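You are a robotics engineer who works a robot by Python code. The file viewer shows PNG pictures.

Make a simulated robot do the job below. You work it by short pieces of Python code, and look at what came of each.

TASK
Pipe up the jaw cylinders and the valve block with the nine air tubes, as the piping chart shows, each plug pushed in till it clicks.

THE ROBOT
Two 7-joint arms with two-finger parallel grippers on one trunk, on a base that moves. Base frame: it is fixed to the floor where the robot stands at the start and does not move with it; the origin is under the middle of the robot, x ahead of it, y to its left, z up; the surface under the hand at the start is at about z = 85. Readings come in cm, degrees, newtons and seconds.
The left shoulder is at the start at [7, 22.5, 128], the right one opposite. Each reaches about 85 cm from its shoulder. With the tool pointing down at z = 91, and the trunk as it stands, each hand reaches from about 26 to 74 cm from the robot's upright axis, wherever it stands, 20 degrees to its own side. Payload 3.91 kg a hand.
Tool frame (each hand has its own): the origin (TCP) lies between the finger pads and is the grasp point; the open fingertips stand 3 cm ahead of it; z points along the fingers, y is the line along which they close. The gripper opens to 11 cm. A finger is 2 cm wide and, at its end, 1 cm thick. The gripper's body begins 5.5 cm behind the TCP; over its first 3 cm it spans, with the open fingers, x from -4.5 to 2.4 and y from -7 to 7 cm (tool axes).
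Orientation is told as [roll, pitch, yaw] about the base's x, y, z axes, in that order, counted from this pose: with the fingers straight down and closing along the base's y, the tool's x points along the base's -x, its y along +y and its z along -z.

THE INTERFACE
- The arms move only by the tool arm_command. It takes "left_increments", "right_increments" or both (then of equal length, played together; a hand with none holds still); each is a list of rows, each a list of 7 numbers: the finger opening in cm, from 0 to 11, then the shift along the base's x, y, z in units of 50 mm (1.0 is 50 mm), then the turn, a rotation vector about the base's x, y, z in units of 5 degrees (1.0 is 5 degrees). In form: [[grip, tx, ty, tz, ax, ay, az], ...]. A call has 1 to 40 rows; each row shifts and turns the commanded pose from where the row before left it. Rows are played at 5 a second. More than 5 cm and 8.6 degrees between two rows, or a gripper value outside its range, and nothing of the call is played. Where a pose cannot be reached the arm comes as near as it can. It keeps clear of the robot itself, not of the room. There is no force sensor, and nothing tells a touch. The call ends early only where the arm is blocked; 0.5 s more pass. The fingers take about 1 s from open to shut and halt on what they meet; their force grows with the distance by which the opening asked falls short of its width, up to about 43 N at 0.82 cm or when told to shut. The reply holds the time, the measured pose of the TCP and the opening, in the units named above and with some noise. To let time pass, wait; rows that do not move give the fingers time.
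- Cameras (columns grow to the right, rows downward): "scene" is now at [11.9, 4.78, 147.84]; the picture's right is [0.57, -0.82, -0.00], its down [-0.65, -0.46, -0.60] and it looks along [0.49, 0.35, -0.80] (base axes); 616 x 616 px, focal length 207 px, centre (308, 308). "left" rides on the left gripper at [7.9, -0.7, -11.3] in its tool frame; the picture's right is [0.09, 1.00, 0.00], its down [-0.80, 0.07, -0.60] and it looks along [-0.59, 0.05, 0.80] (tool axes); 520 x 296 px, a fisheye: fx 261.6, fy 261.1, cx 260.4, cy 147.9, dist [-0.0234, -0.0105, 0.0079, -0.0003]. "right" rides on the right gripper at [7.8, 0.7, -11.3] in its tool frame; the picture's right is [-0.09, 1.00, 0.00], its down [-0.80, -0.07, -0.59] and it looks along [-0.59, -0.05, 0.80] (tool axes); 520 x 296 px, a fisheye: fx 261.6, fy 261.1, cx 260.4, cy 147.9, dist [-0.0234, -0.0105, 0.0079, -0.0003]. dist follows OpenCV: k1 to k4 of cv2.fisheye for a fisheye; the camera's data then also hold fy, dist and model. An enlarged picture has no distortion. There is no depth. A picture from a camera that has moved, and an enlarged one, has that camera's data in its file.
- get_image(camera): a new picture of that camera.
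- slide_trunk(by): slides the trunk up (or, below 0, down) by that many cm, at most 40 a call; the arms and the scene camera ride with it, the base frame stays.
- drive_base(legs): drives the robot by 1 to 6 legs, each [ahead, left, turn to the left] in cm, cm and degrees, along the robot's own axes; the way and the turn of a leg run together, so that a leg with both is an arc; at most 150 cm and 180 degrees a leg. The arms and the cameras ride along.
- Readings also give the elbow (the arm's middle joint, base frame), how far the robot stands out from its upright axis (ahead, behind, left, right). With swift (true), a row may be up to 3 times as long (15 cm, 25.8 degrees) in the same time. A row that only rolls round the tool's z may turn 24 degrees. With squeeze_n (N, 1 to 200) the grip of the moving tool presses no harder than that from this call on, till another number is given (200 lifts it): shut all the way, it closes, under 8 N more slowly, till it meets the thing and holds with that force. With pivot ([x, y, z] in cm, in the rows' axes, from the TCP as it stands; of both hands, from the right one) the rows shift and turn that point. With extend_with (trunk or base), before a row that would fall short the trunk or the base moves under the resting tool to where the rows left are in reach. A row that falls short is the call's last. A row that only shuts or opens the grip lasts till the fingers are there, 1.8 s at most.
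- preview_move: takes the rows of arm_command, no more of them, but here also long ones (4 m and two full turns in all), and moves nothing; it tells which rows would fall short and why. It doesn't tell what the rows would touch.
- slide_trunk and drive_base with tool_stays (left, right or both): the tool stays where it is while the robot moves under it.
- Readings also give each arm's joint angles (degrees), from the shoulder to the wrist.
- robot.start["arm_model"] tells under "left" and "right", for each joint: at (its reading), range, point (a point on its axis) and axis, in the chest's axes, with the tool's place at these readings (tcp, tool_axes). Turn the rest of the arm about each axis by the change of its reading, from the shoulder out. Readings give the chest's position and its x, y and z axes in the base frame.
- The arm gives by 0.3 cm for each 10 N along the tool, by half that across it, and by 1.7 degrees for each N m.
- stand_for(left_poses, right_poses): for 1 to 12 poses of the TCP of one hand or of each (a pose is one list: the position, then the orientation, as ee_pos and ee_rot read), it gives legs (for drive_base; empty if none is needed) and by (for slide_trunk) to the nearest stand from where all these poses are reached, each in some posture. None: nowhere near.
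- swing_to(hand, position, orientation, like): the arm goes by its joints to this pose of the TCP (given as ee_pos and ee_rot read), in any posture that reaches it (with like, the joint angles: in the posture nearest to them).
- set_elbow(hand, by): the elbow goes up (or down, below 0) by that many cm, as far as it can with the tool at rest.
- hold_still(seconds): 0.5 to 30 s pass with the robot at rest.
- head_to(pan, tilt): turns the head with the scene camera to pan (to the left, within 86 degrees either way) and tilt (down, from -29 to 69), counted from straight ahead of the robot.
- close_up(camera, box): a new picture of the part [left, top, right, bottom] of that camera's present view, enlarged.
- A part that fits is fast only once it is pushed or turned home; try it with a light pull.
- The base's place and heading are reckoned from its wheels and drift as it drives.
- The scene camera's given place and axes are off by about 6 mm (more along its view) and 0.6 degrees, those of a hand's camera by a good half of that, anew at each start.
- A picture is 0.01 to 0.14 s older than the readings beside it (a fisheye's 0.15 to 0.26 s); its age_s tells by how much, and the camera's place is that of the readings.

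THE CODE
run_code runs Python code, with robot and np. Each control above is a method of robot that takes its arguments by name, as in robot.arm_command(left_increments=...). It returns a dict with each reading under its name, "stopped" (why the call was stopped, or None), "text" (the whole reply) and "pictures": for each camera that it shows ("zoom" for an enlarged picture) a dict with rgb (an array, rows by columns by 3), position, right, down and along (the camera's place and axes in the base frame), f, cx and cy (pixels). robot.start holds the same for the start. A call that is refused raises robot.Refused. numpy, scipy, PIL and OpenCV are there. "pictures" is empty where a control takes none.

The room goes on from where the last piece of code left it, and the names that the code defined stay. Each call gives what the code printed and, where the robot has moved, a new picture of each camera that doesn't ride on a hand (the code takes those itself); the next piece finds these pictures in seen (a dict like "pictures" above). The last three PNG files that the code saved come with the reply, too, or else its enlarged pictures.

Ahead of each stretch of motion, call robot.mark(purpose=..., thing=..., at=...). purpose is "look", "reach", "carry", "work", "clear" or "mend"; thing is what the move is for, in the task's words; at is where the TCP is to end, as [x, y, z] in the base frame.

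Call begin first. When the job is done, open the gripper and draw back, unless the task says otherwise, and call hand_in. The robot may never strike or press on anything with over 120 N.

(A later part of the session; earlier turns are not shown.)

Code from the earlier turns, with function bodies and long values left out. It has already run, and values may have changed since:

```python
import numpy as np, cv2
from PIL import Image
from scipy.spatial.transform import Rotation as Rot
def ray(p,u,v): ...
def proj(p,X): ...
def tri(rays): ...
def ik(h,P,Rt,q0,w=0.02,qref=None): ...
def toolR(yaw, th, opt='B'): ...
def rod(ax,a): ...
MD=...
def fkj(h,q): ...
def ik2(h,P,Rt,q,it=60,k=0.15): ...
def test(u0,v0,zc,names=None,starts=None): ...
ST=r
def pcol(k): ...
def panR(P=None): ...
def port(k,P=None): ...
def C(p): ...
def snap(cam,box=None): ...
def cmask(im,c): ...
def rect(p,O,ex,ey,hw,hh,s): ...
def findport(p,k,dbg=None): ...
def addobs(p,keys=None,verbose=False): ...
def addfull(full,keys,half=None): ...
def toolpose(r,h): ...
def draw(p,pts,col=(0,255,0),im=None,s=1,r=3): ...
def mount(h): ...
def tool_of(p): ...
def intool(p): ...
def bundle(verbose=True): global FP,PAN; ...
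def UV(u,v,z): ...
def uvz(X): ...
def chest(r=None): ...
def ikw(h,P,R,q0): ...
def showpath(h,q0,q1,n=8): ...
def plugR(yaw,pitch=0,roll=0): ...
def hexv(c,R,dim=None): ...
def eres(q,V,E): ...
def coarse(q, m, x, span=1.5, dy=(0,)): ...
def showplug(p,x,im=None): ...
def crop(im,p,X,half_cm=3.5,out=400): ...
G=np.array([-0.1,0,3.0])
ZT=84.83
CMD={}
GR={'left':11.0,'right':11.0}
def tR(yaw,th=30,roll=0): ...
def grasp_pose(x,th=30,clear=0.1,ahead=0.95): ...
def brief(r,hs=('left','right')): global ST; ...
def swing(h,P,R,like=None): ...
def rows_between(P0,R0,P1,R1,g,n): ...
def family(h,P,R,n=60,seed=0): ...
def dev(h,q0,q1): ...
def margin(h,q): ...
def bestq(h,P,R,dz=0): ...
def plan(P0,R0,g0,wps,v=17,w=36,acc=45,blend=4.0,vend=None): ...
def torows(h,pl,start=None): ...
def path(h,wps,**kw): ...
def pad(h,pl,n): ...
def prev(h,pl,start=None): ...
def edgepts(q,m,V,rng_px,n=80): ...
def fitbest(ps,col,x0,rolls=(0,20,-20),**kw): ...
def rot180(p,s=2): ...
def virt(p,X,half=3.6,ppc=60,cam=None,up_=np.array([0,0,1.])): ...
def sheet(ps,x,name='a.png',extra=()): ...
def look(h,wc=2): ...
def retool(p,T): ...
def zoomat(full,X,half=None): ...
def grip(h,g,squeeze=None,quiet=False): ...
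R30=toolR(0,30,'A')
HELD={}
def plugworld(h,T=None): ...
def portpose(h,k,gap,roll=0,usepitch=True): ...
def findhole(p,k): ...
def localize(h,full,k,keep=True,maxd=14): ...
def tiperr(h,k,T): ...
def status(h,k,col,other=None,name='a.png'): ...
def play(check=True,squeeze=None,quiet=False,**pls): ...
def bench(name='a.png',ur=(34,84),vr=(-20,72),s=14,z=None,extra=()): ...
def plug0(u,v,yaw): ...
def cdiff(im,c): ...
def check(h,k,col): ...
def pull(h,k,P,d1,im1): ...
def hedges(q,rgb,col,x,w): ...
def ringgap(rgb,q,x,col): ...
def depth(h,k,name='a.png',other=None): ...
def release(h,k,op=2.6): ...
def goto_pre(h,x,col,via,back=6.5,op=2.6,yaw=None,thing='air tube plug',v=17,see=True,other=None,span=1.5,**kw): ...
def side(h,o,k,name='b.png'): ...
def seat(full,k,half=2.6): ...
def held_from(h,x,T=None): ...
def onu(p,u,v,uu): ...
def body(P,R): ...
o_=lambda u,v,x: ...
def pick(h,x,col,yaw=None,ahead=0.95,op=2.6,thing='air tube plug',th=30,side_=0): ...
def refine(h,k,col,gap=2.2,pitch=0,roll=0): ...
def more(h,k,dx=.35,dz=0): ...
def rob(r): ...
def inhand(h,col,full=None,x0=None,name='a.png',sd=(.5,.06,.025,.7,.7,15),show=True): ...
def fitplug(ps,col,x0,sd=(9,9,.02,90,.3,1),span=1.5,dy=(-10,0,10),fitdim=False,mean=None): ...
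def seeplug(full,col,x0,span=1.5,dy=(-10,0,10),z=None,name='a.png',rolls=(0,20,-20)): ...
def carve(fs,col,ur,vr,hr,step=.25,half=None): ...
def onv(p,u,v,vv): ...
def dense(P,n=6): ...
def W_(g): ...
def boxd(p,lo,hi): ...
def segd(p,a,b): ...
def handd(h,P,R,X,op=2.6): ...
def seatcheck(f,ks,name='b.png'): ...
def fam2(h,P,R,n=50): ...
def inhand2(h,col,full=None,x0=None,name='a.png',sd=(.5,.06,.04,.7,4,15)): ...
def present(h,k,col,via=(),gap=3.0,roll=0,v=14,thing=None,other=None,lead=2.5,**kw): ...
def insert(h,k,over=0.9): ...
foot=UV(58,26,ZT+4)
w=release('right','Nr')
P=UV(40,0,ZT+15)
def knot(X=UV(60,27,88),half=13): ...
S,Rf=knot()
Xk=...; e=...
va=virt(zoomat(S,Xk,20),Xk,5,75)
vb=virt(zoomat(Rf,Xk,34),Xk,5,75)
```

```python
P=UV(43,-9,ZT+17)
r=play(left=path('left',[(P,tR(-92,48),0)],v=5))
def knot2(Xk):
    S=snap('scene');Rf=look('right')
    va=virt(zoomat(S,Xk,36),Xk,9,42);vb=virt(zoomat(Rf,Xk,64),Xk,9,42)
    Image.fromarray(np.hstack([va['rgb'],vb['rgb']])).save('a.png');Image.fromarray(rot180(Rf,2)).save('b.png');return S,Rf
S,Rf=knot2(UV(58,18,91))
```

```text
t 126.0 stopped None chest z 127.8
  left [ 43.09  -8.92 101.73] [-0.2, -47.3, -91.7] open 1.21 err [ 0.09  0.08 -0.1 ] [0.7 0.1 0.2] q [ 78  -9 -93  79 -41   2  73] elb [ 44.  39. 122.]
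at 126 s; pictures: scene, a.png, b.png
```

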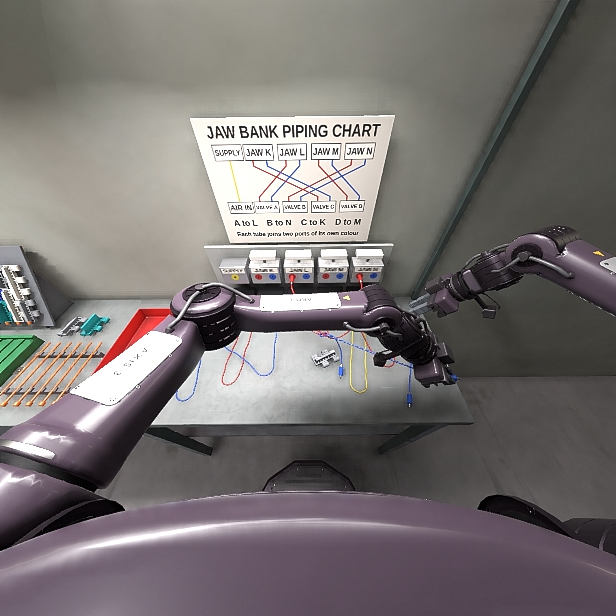

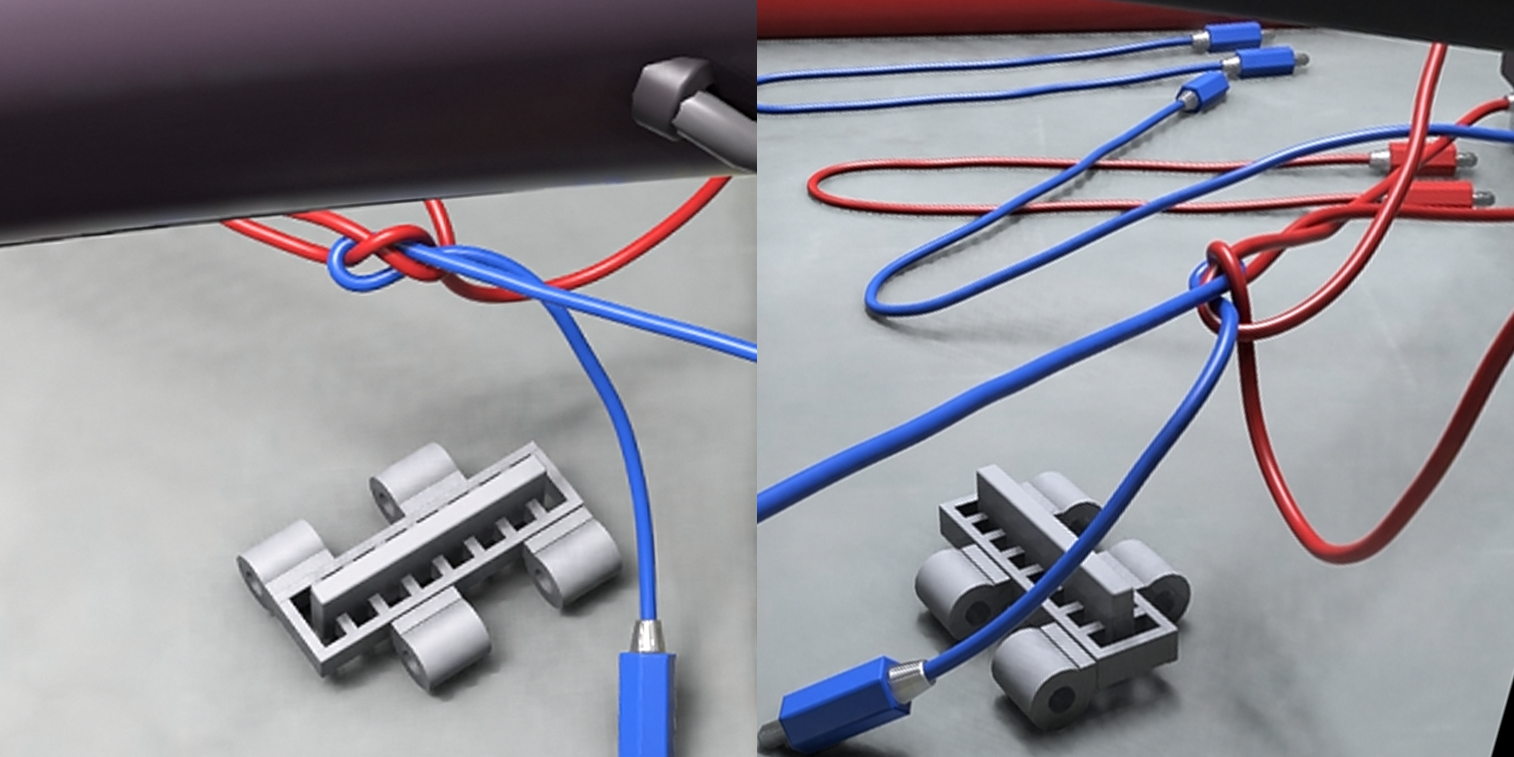

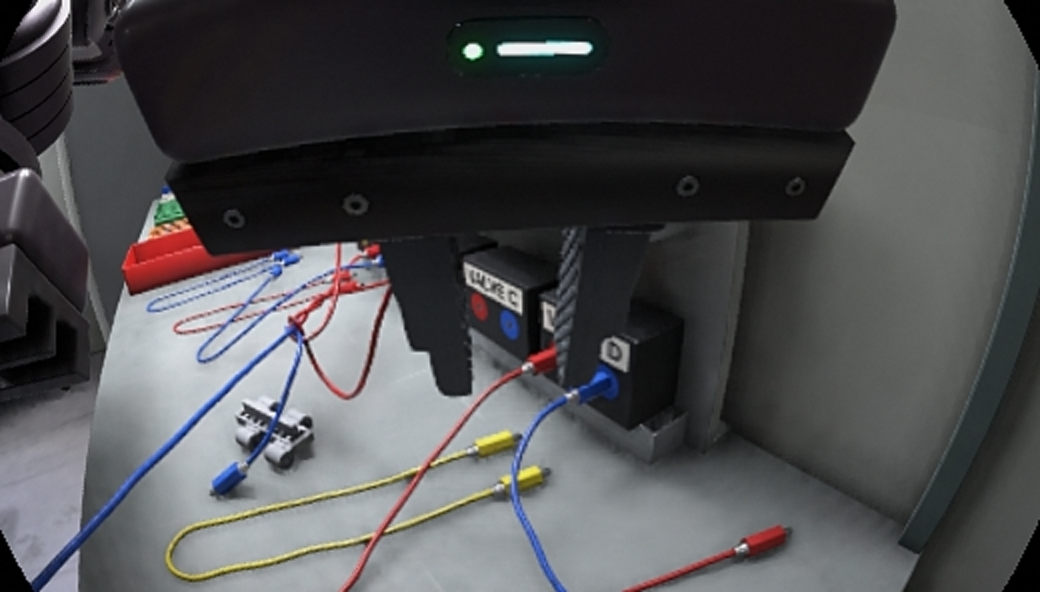

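```python
print({h:(uvz(CMD[h][0]).round(2)) for h in CMD}, GR)
```

```text
{'right': array([ 62.,  -9., 104.]), 'left': array([ 43.  ,  -9.  , 101.83])} {'left': 0, 'right': 2.6}
at 126 s; pictures: none, as the robot has not moved
```

```python
S,Rf=knot2(UV(60,17,ZT+9))
Lf=look('left')
Image.fromarray(S['rgb']).resize((1232,1232),Image.LANCZOS).save('c.png')
```

```text
at 126 s; pictures: a.png, b.png, c.png
```

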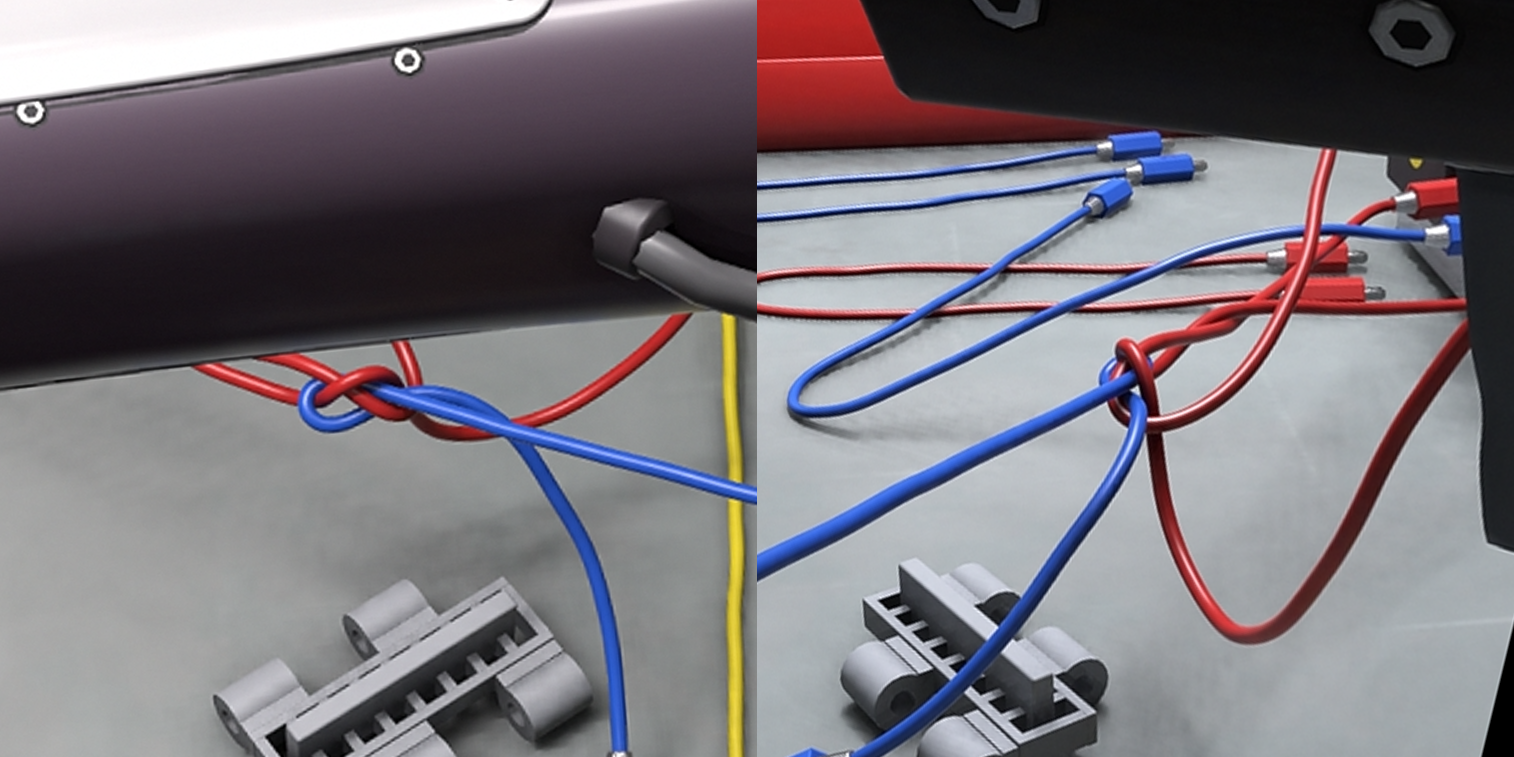

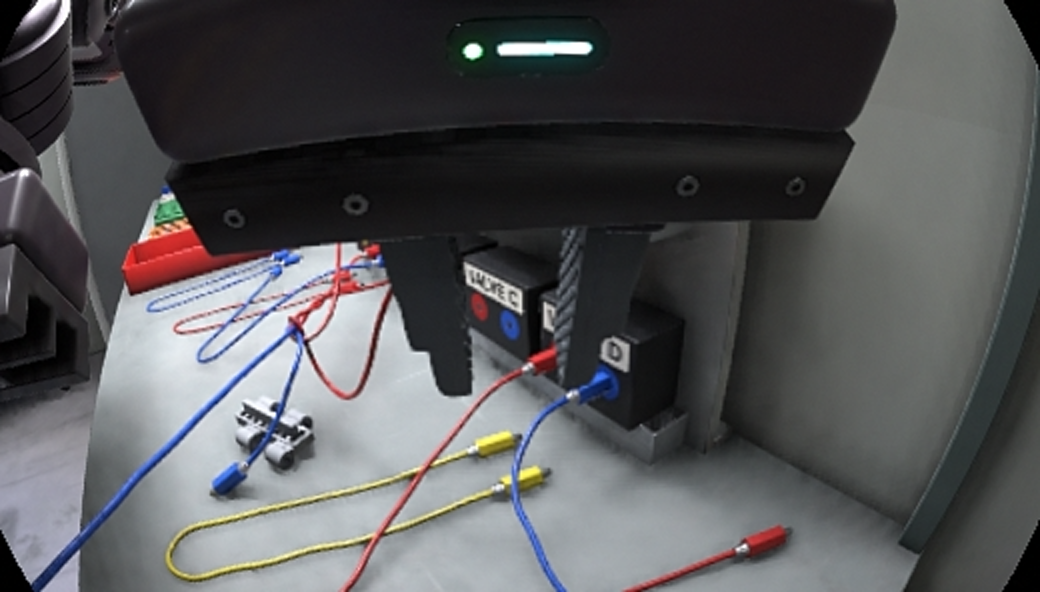

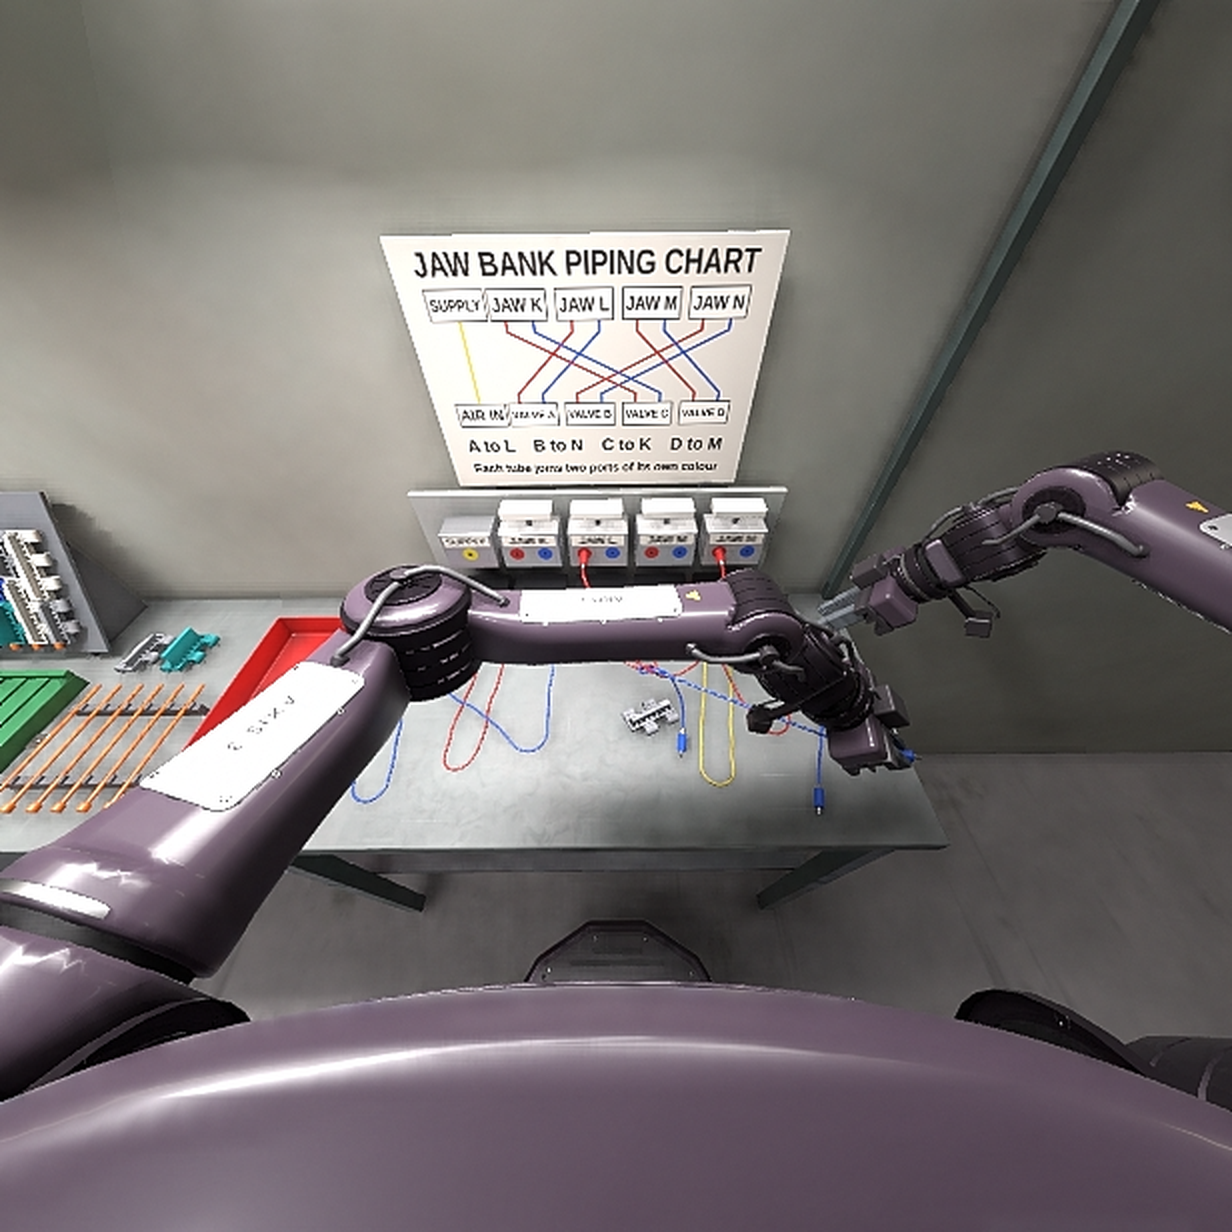

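```python
Xk=UV(60,17,ZT+9)
S=snap('scene');Rf=look('right')
print(proj(S,Xk),proj(Rf,Xk))
za=zoomat(S,Xk,20);zb=zoomat(Rf,Xk,22)
print(za['rgb'].shape,zb['rgb'].shape)
va=virt(za,Xk,4.5,85);vb=virt(zb,Xk,3.5,110)
Image.fromarray(va['rgb']).save('a.png');Image.fromarray(vb['rgb']).save('b.png')
```

```text
[326.86 334.03] [371.11 132.  ]
(616, 616, 3) (520, 520, 3)
at 126 s; pictures: a.png, b.png
```

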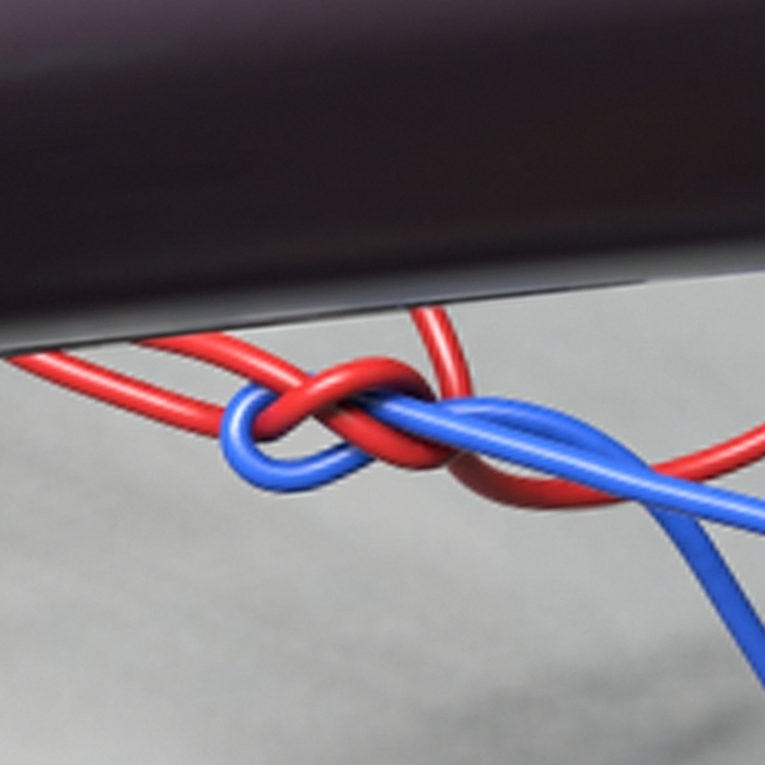

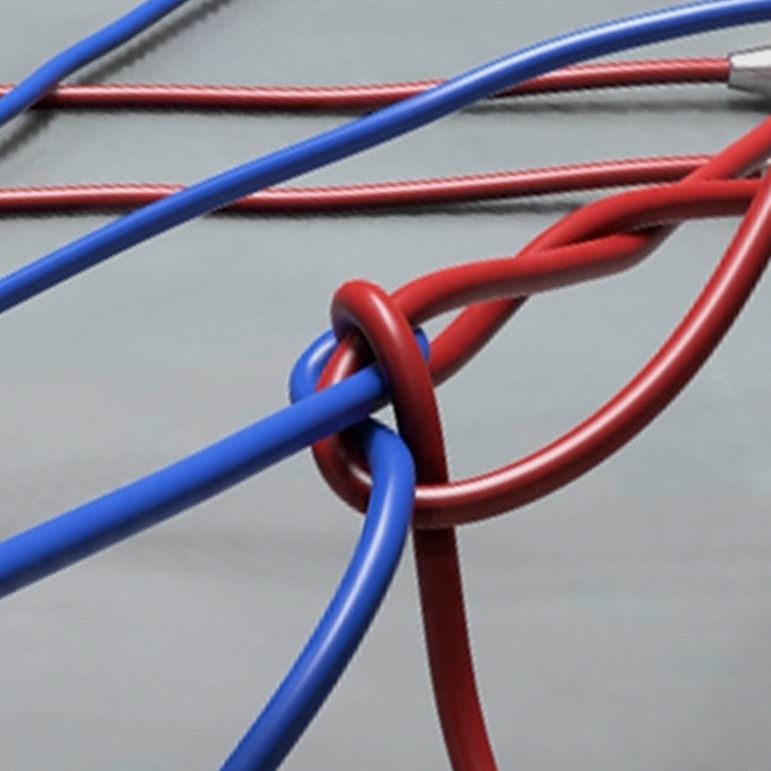

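```python
P0,R0_=CMD['left']
P1=UV(41.3,-11.6,102.8);R1=tR(-95,52)
pl=path('left',[(P1,R1,0)],v=4)
print(prev('left',pl))
robot.mark(purpose='mend',thing='draw the blue air tube out of the red ones',at=P1.tolist())
r=play(left=pl)
Xk=UV(59.5,15.5,ZT+9.5)
S,Rf=knot2(Xk)
Lf=look('left',wc=0);print('deflection',uvz(Lf['tool'][0]-P1), Rot.from_matrix(Lf['tool'][1]@R1.T).as_rotvec(degrees=True))
```

```text
('every row is in reach', 5)
t 127.7 stopped None chest z 127.84
  left [ 41.72 -11.2  102.47] [0.1, -51.2, -94.5] open 1.21 err [ 0.42  0.4  -0.33] [ 0.8 -0.1  0.6] q [ 77 -12 -92  77 -39   3  70] elb [ 44.  38. 121.]
deflection [ 0.33  0.36 -0.33] [ 0.64 -0.08  0.59]
at 130 s; pictures: scene, a.png, b.png
```

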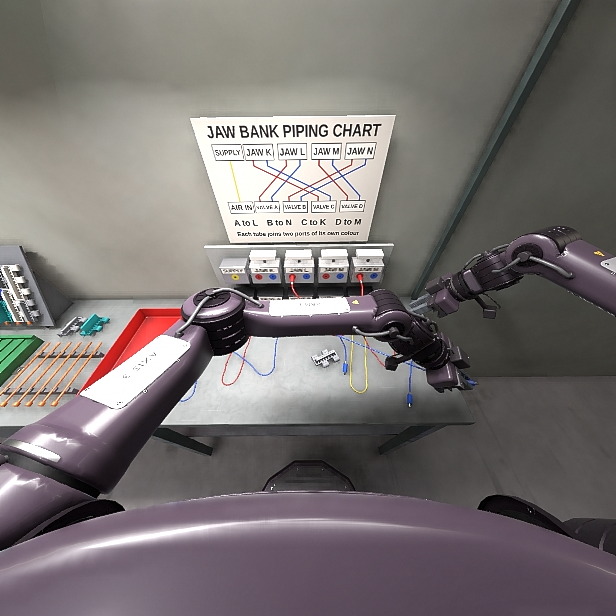

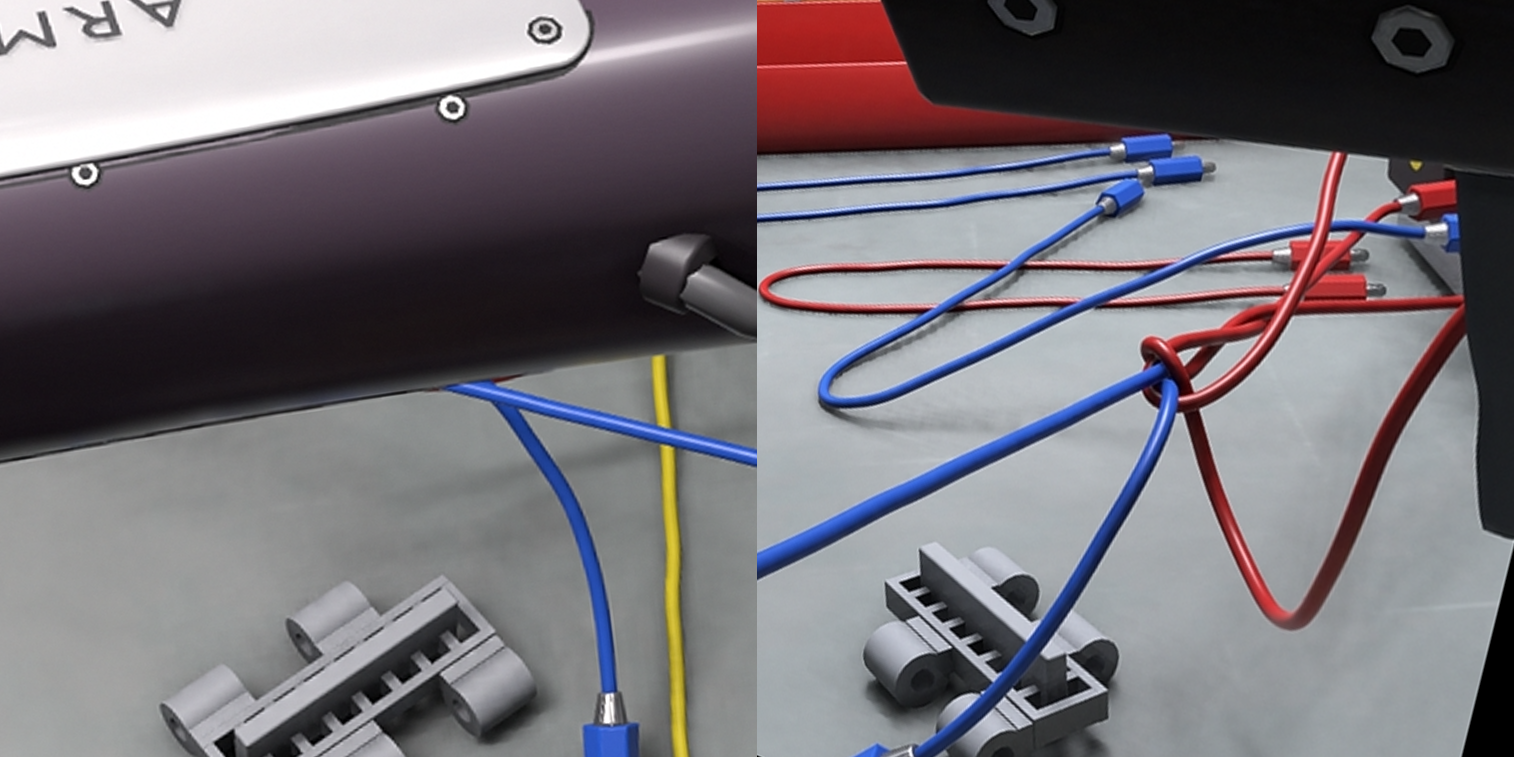

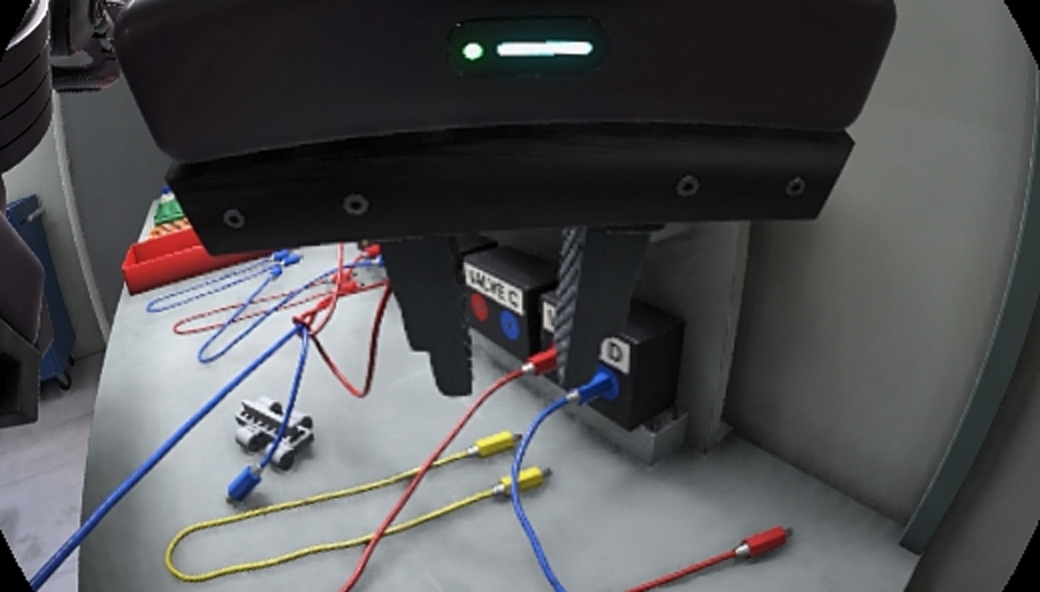

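```python
P1=UV(46,-6,101.5);R1=tR(-70,40)
pl=path('left',[(P1,R1,0)],v=7)
print(prev('left',pl))
robot.mark(purpose='mend',thing='give the knotted blue air tube slack',at=P1.tolist())
r=play(left=pl)
Xk=UV(58,17,ZT+4)
S,Rf=knot2(Xk)
```

```text
('every row is in reach', 6)
t 131.7 stopped None chest z 127.81
  left [ 45.79  -6.09 101.4 ] [-0.3, -40.0, -69.8] open 1.21 err [-0.21 -0.09 -0.1 ] [-0.1  0.2  0. ] q [ 79  -8 -90  86 -49 -17  93] elb [ 45.  40. 122.]
at 132 s; pictures: scene, a.png, b.png
```

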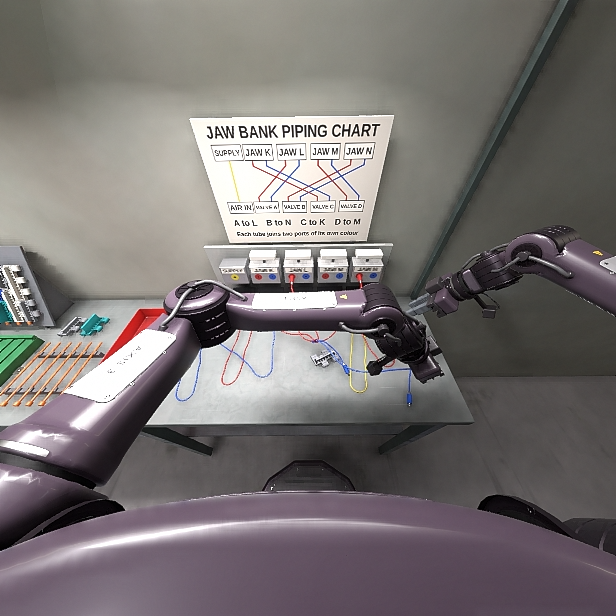

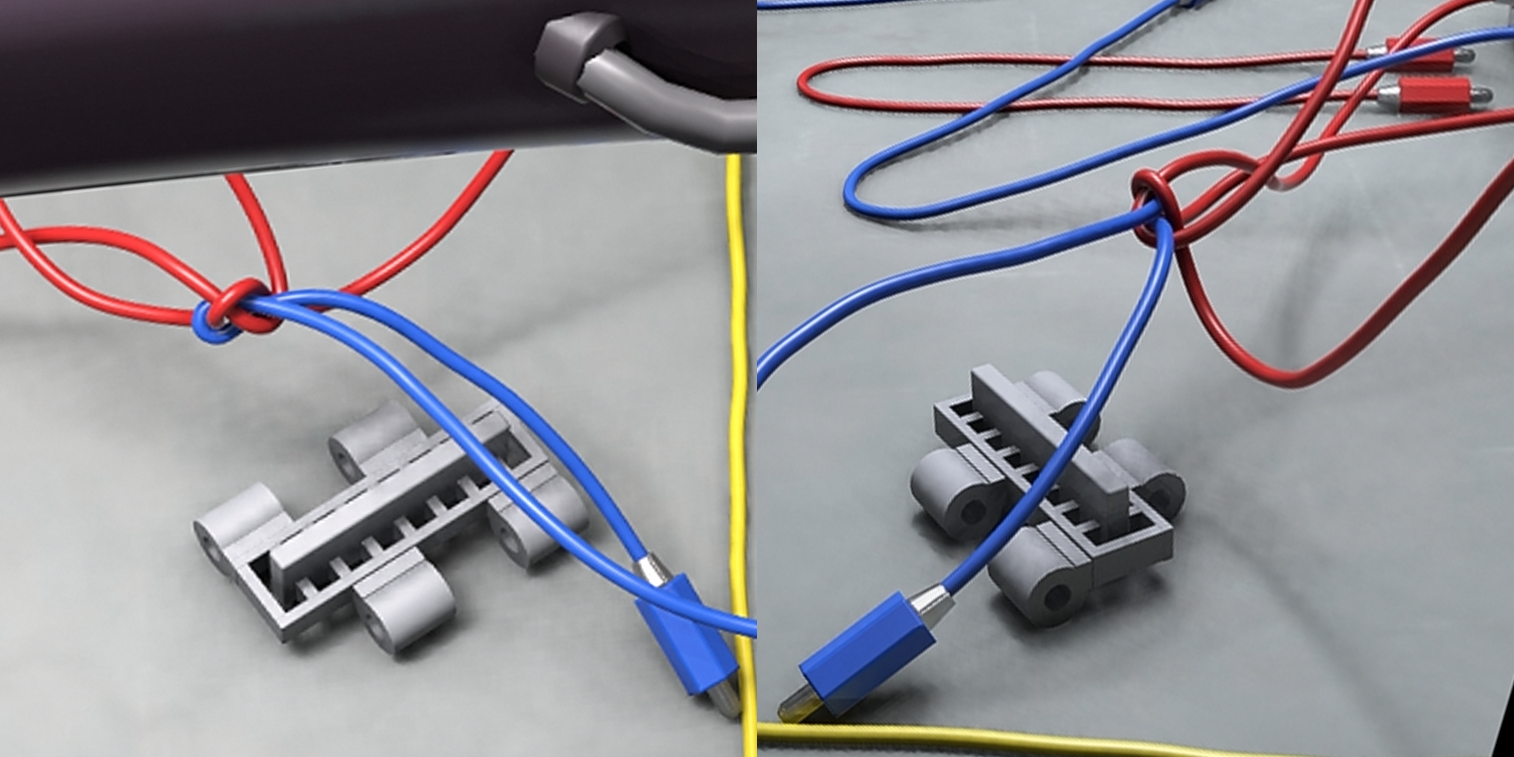

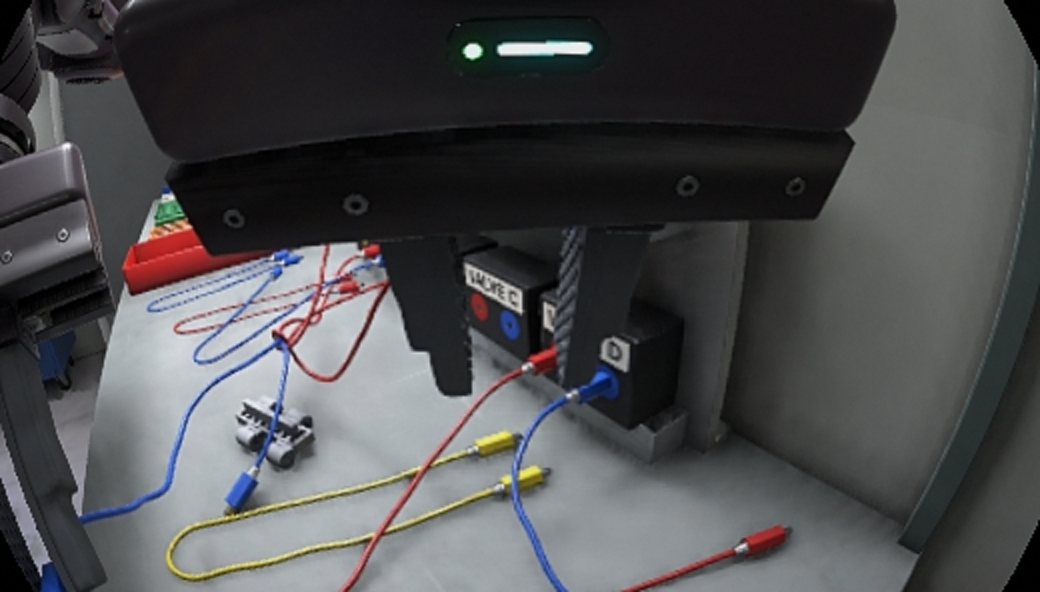

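```python
va=virt(zoomat(S,Xk,36),Xk,9,42);vb=virt(zoomat(Rf,Xk,64),Xk,9,42)
pts={'knot':((245,303),(1157-757,208)),'tail':((643,557),(948-757,590)),'nose':((733,712),(783-757,716))}
Q={}
for n,(a,b) in pts.items():
    X,e=tri([ray(va,*a),ray(vb,*b)]);Q[n]=X;print(n,uvz(X)-[0,0,ZT],e)
d=Q['nose']-Q['tail'];print('yaw',np.degrees(np.arctan2(d[1],d[0])),'pitch',np.degrees(np.arcsin(d[2]/np.linalg.norm(d))),np.linalg.norm(d))
print('far leg chord',np.linalg.norm(Q['tail']-Q['knot']))
for k in ['Bb','Cb','Br','Ar','Lr','Nr','Nb','Kb']:print(k,np.linalg.norm(port(k)-3.4*panR()[:,0]-Q['knot']).round(1))
```

```text
knot [58.76 20.    6.98] [0.08, 0.08]
tail [53.37 11.4   2.17] [0.1, 0.1]
nose [49.86  9.78  0.37] [0.06, 0.06]
yaw -145.24755007866517 pitch -24.93203651276634 4.264150765683151
far leg chord 11.226632153245692
Bb 13.8
Cb 15.7
Br 15.4
Ar 22.9
Lr 19.6
Nr 23.2
Nb 26.3
Kb 22.8
at 132 s; pictures: 764_zoom.png, 765_zoom.png
```

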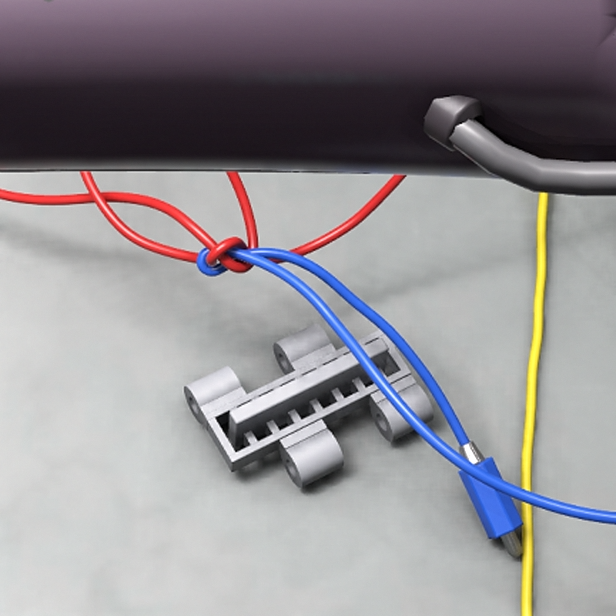

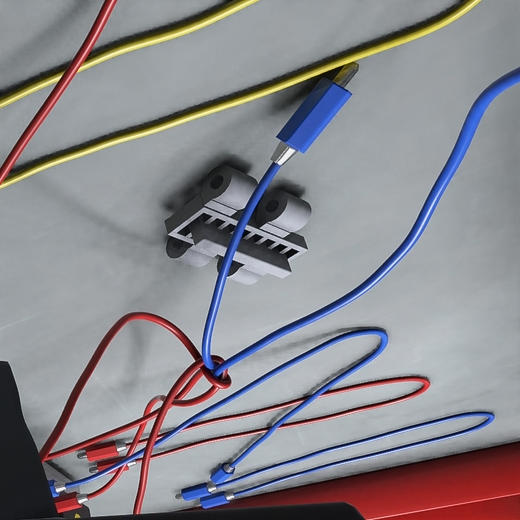

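```python
q0=np.array(ST['left_joint angles'],float)
print(MD['left']['rg'])
for roll in (0,-10,-15,-20,-25,-30):
    P,R=portpose('left','Nb',-0.9,roll,False)
    q,e,_=ikw('left',P,R,q0);print('Nb',roll,q.round(0),round(e,2),round(margin('left',q),1))
for roll in (0,10,15,20,25,30):
    P,R=portpose('left','Bb',-0.9,roll,False)
    q,e,_=ikw('left',P,R,q0);print('Bb',roll,q.round(0),round(e,2),round(margin('left',q),1))
R=tR(-145,5);P=UV(52,10.8,ZT+4)
q,e,_=ikw('left',P,R,q0);print('far',q.round(0),e)
for roll in (-15,-20,-25):
    P,R=portpose('left','Nb',3,roll,False);P2,_=portpose('left','Nb',-0.9,roll,False)
    print(roll,prev('left',path('left',[(UV(56,-4,104.5),tR(-25,33,roll*.5),0),(P-2.5*panR()[:,0],R,0),(P,R,0),(P2,R,0)],v=14)))
```

```text
[[ -66.  170.]
 [ -23.  147.]
 [-147.  147.]
 [   2.  144.]
 [ -84.   84.]
 [-115.  115.]
 [-172.  172.]]
Nb 0 [ 68. -23. -43.  39. -50. -74.  97.] 4.64 0.0
Nb -10 [ 71. -23. -45.  36. -49. -62. 101.] 1.53 0.0
Nb -15 [ 73. -23. -46.  33. -49. -57. 104.] 0.29 0.0
Nb -20 [ 71. -20. -47.  38. -50. -52. 108.] 0.0 2.9
Nb -25 [ 70. -16. -50.  43. -51. -47. 113.] 0.0 6.6
Nb -30 [ 68. -13. -51.  48. -50. -44. 115.] 0.0 10.0
Bb 0 [ 59.   7. -58.  61. -59. -57. 108.] 0.0 25.4
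Bb 10 [ 60.   1. -58.  55. -59. -67. 104.] 0.0 24.0
Bb 15 [ 60.  -2. -59.  51. -58. -71. 101.] 0.0 21.1
Bb 20 [ 60.  -5. -59.  48. -56. -75.  97.] 0.0 18.2
Bb 25 [ 61.  -7. -60.  44. -52. -79.  92.] 0.0 15.5
Bb 30 [ 61. -10. -62.  41. -47. -82.  86.] 0.0 13.0
far [  85.  -12. -110.   64.  -69.    9.   12.] 7.107647456813934e-14
-15 ("left hand would fall short: row 14, 15 (row 14: the arm would meet the robot's body; short by 1.8 cm and 0.0 degrees; no clear posture reaches the last pose from here; it does with the base 10.0 cm ahead and 0.0 to the left; it does with the tool turned by [-12.0, -4.0, -7.0] degrees about the base axes; with extend_with the robot looks for a place from which the rows are in reach)", 15)
-20 ('every row is in reach', 15)
-25 ('every row is in reach', 16)
at 132 s; pictures: scene
```

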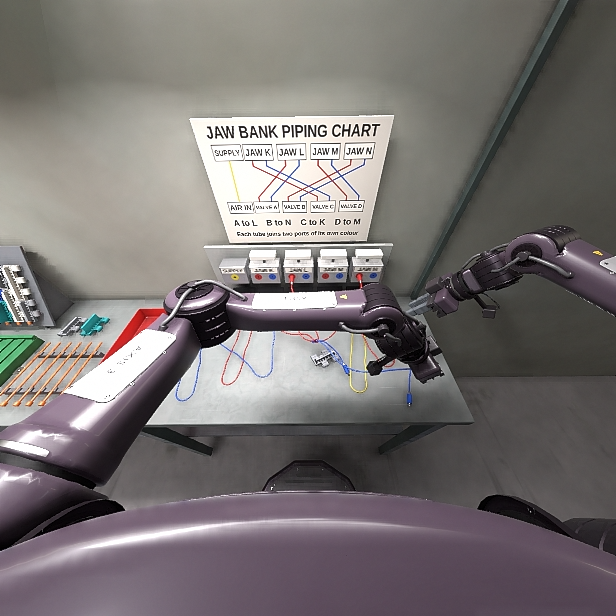

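```python
print(HELD['left'][:3]-R30@G,HELD['left'][3:])
x=inhand2('left','b',x0=HELD['left'],sd=(.5,.06,.15,.7,8,15))
```

```text
[ 0.12  0.   -0.09] [ 0.12 -0.11  1.97]
in hand (free pitch) [ 0.11 -0.   -0.08] [-0.1 -0.7  0.7] 44 of 54
at 132 s; pictures: a.png
```

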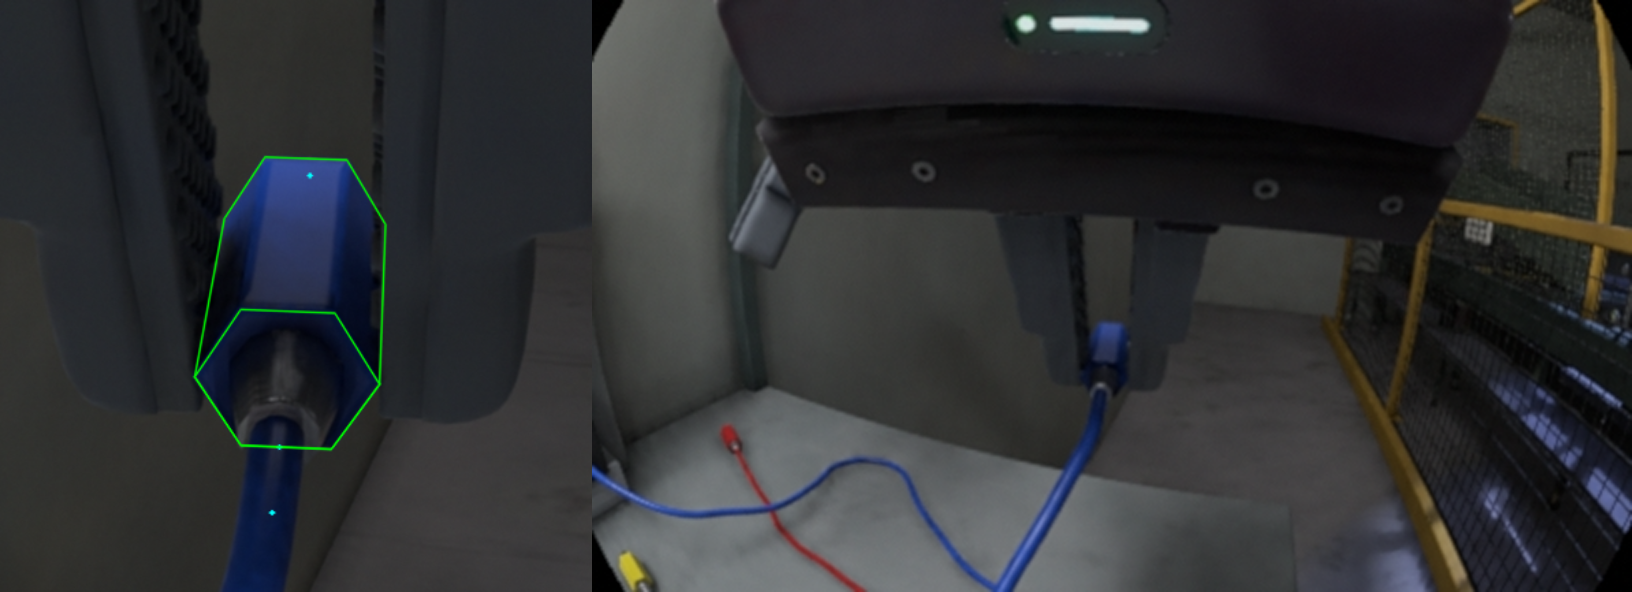

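```python
plr=path('right',[(UV(61,-19,104),tR(68),2.6)],v=17)
print(prev('right',plr))
xn=present('left','Nb','b',via=[(UV(56,-4,105.5),tR(-25,33,-11),0)],roll=-23,v=13,other=dict(right=plr),thing='blue air tube plug to jaw N')
Rf=look('right');Xk=UV(58,17,ZT+4)
vb=virt(zoomat(Rf,Xk,64),Xk,12,32);Image.fromarray(vb['rgb']).save('b.png')
```

```text
('every row is in reach', 5)
t 135.1 stopped None chest z 128.08
  left [ 69.25   1.9  106.49] [-26.0, -27.6, 22.1] open 1.21 err [-0.15  0.08  0.1 ] [ 0.2 -0.  -0.1] q [ 80 -11 -73  54 -61 -34 143] elb [ 44.  38. 124.]
  right [ 60.74 -19.   103.97] [-0.1, -29.9, 68.0] open 2.6 err [-0.26  0.   -0.03] [-0.1 -0.  -0. ] q [ 90  77 -90  83 -70  23  42] elb [ 24. -28. 128.]
in hand [ 0.09 -0.   -0.1 ] [-0.2  0.   1.4] 40 of 40
ports ['Dr', 'Nb'] shift [-0.06  0.05  0.1 ] [0.07 0.08 0.04] res 0.7
tip-port [-2.13  0.13  0.11] angles [ 0.04 -0.16]
at 135 s; pictures: scene, a.png, b.png
```

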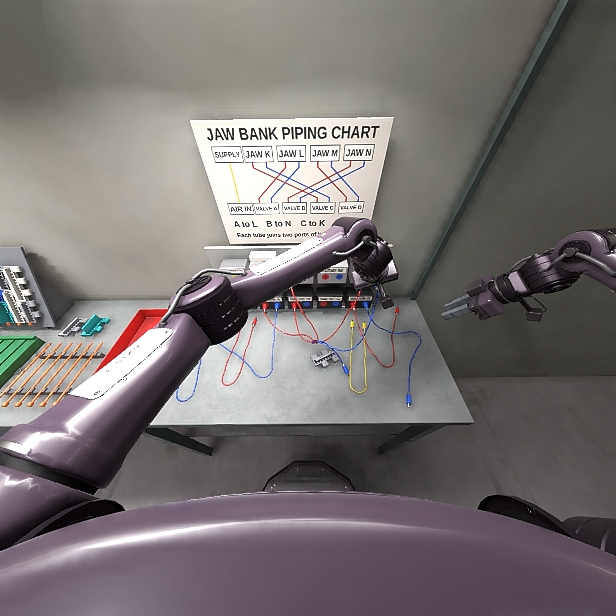

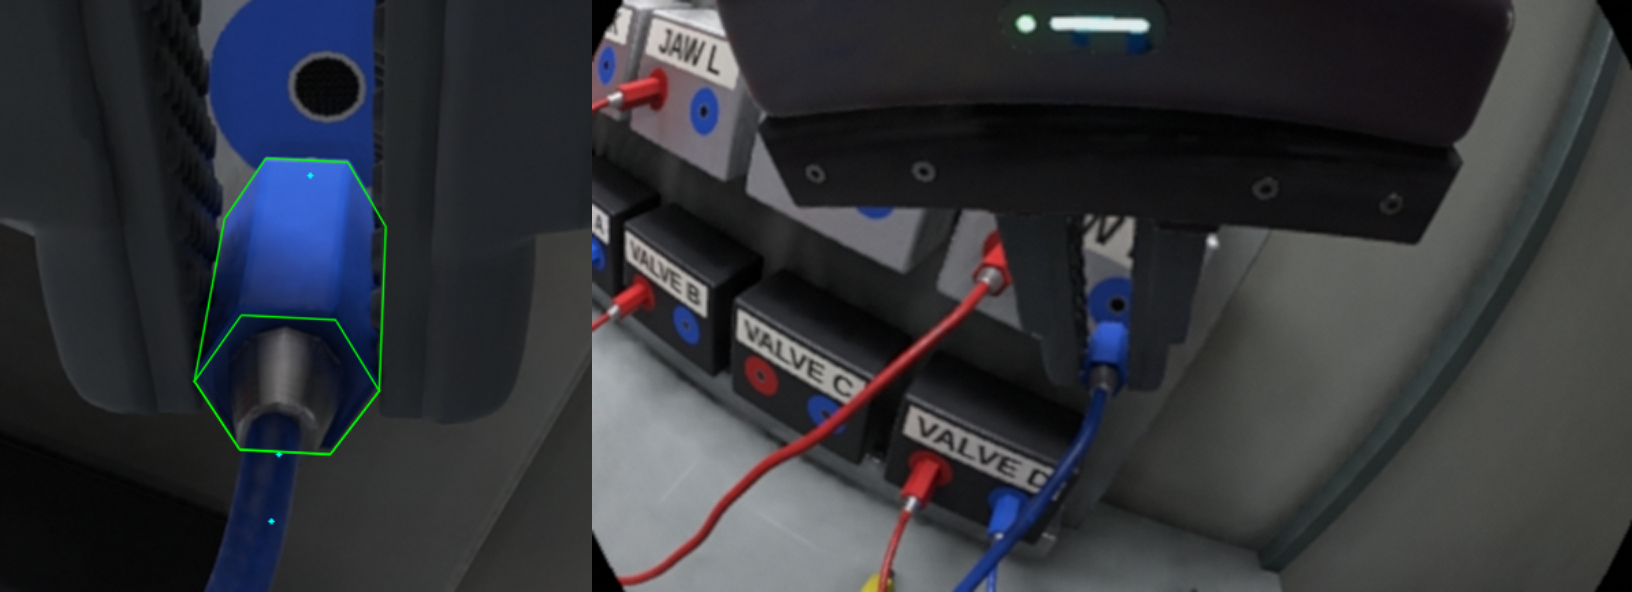

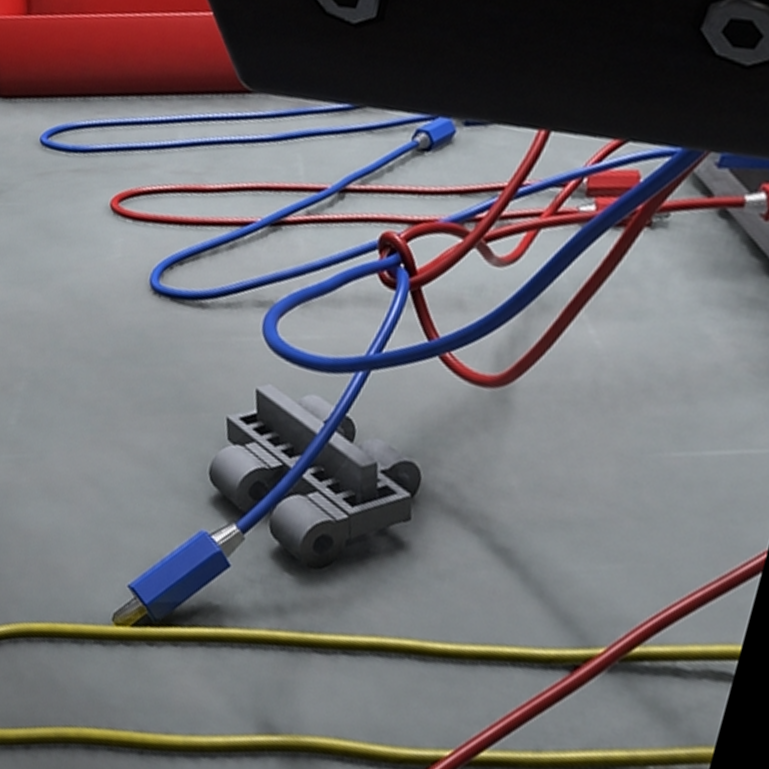

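```python
ok=insert('left','Nb')
```

```text
ports ['Dr', 'Db', 'Nr'] shift [-0.1   0.05 -0.01] [-0.02  0.06  0.02] res 0.3
tip-port [ 1.27 -0.02 -0.13] angles [ 0.15 -0.66] give [ 0.83 -0.09 -0.03] ring gap px, slip px (np.float64(45.2), np.float64(0.2))
ports ['Dr', 'Db', 'Nr'] shift [-0.03  0.02  0.07] [ 0.12  0.12 -0.01] res 0.6
tip-port [ 1.22 -0.01 -0.11] angles [ 0.42 -0.16] give [-0.12 -0.08 -0.02] ring gap px, slip px (np.float64(45.5), np.float64(-0.0))
HOLDS
at 138 s; pictures: scene, a.png
```

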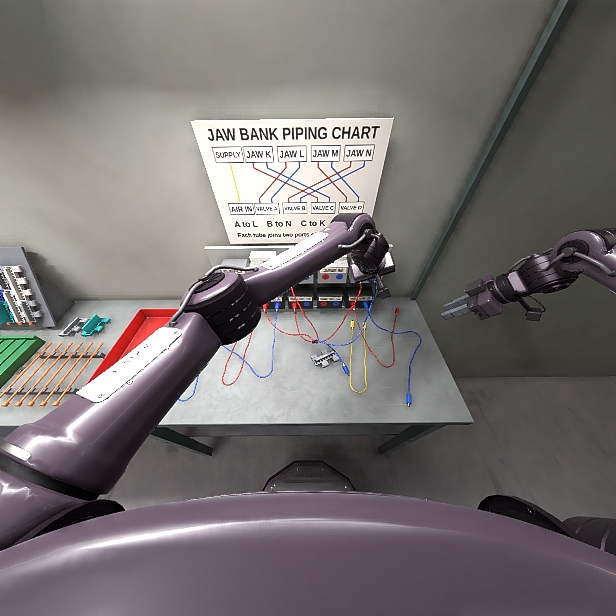

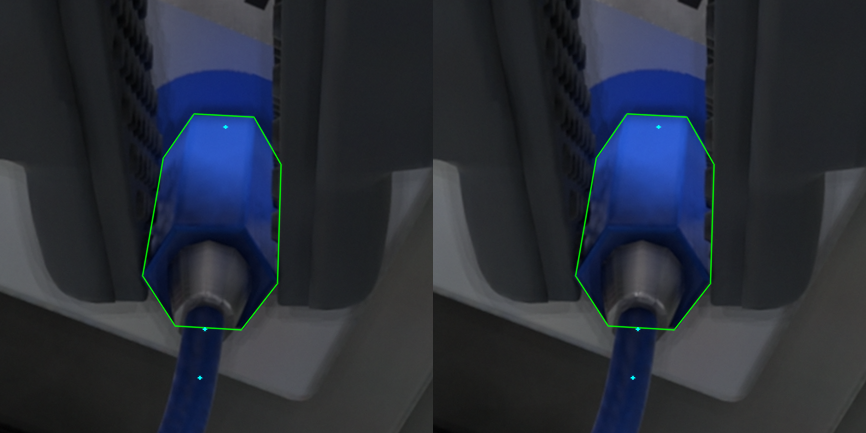

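```python
Xk=UV(58,14,ZT+5)
S=snap('scene');Rf=look('right')
va=virt(zoomat(S,Xk,48),Xk,12,32);vb=virt(zoomat(Rf,Xk,64),Xk,12,32)
Image.fromarray(np.hstack([va['rgb'],vb['rgb']])).save('a.png')
c0=Q['tail']+(Q['nose']-Q['tail'])*0.48
x0=np.r_[c0,-145,-25,0]
v1=virt(zoomat(S,c0,52),c0,3.6);v2=virt(zoomat(Rf,c0,44),c0,3.6)
x,n,e=fitbest([v1,v2],'b',x0,sd=(9,9,9,90,30,40),span=.8,dy=(-10,0,10));print(uvz(x[:3])-[0,0,ZT],x[3:],n,e)
sheet([v1,v2],x,'b.png')
```

```text
[51.72 10.51  1.25] [-142.65  -24.41  -10.63    2.6     0.7 ] [40, 69] 0.003
at 138 s; pictures: a.png, b.png
```

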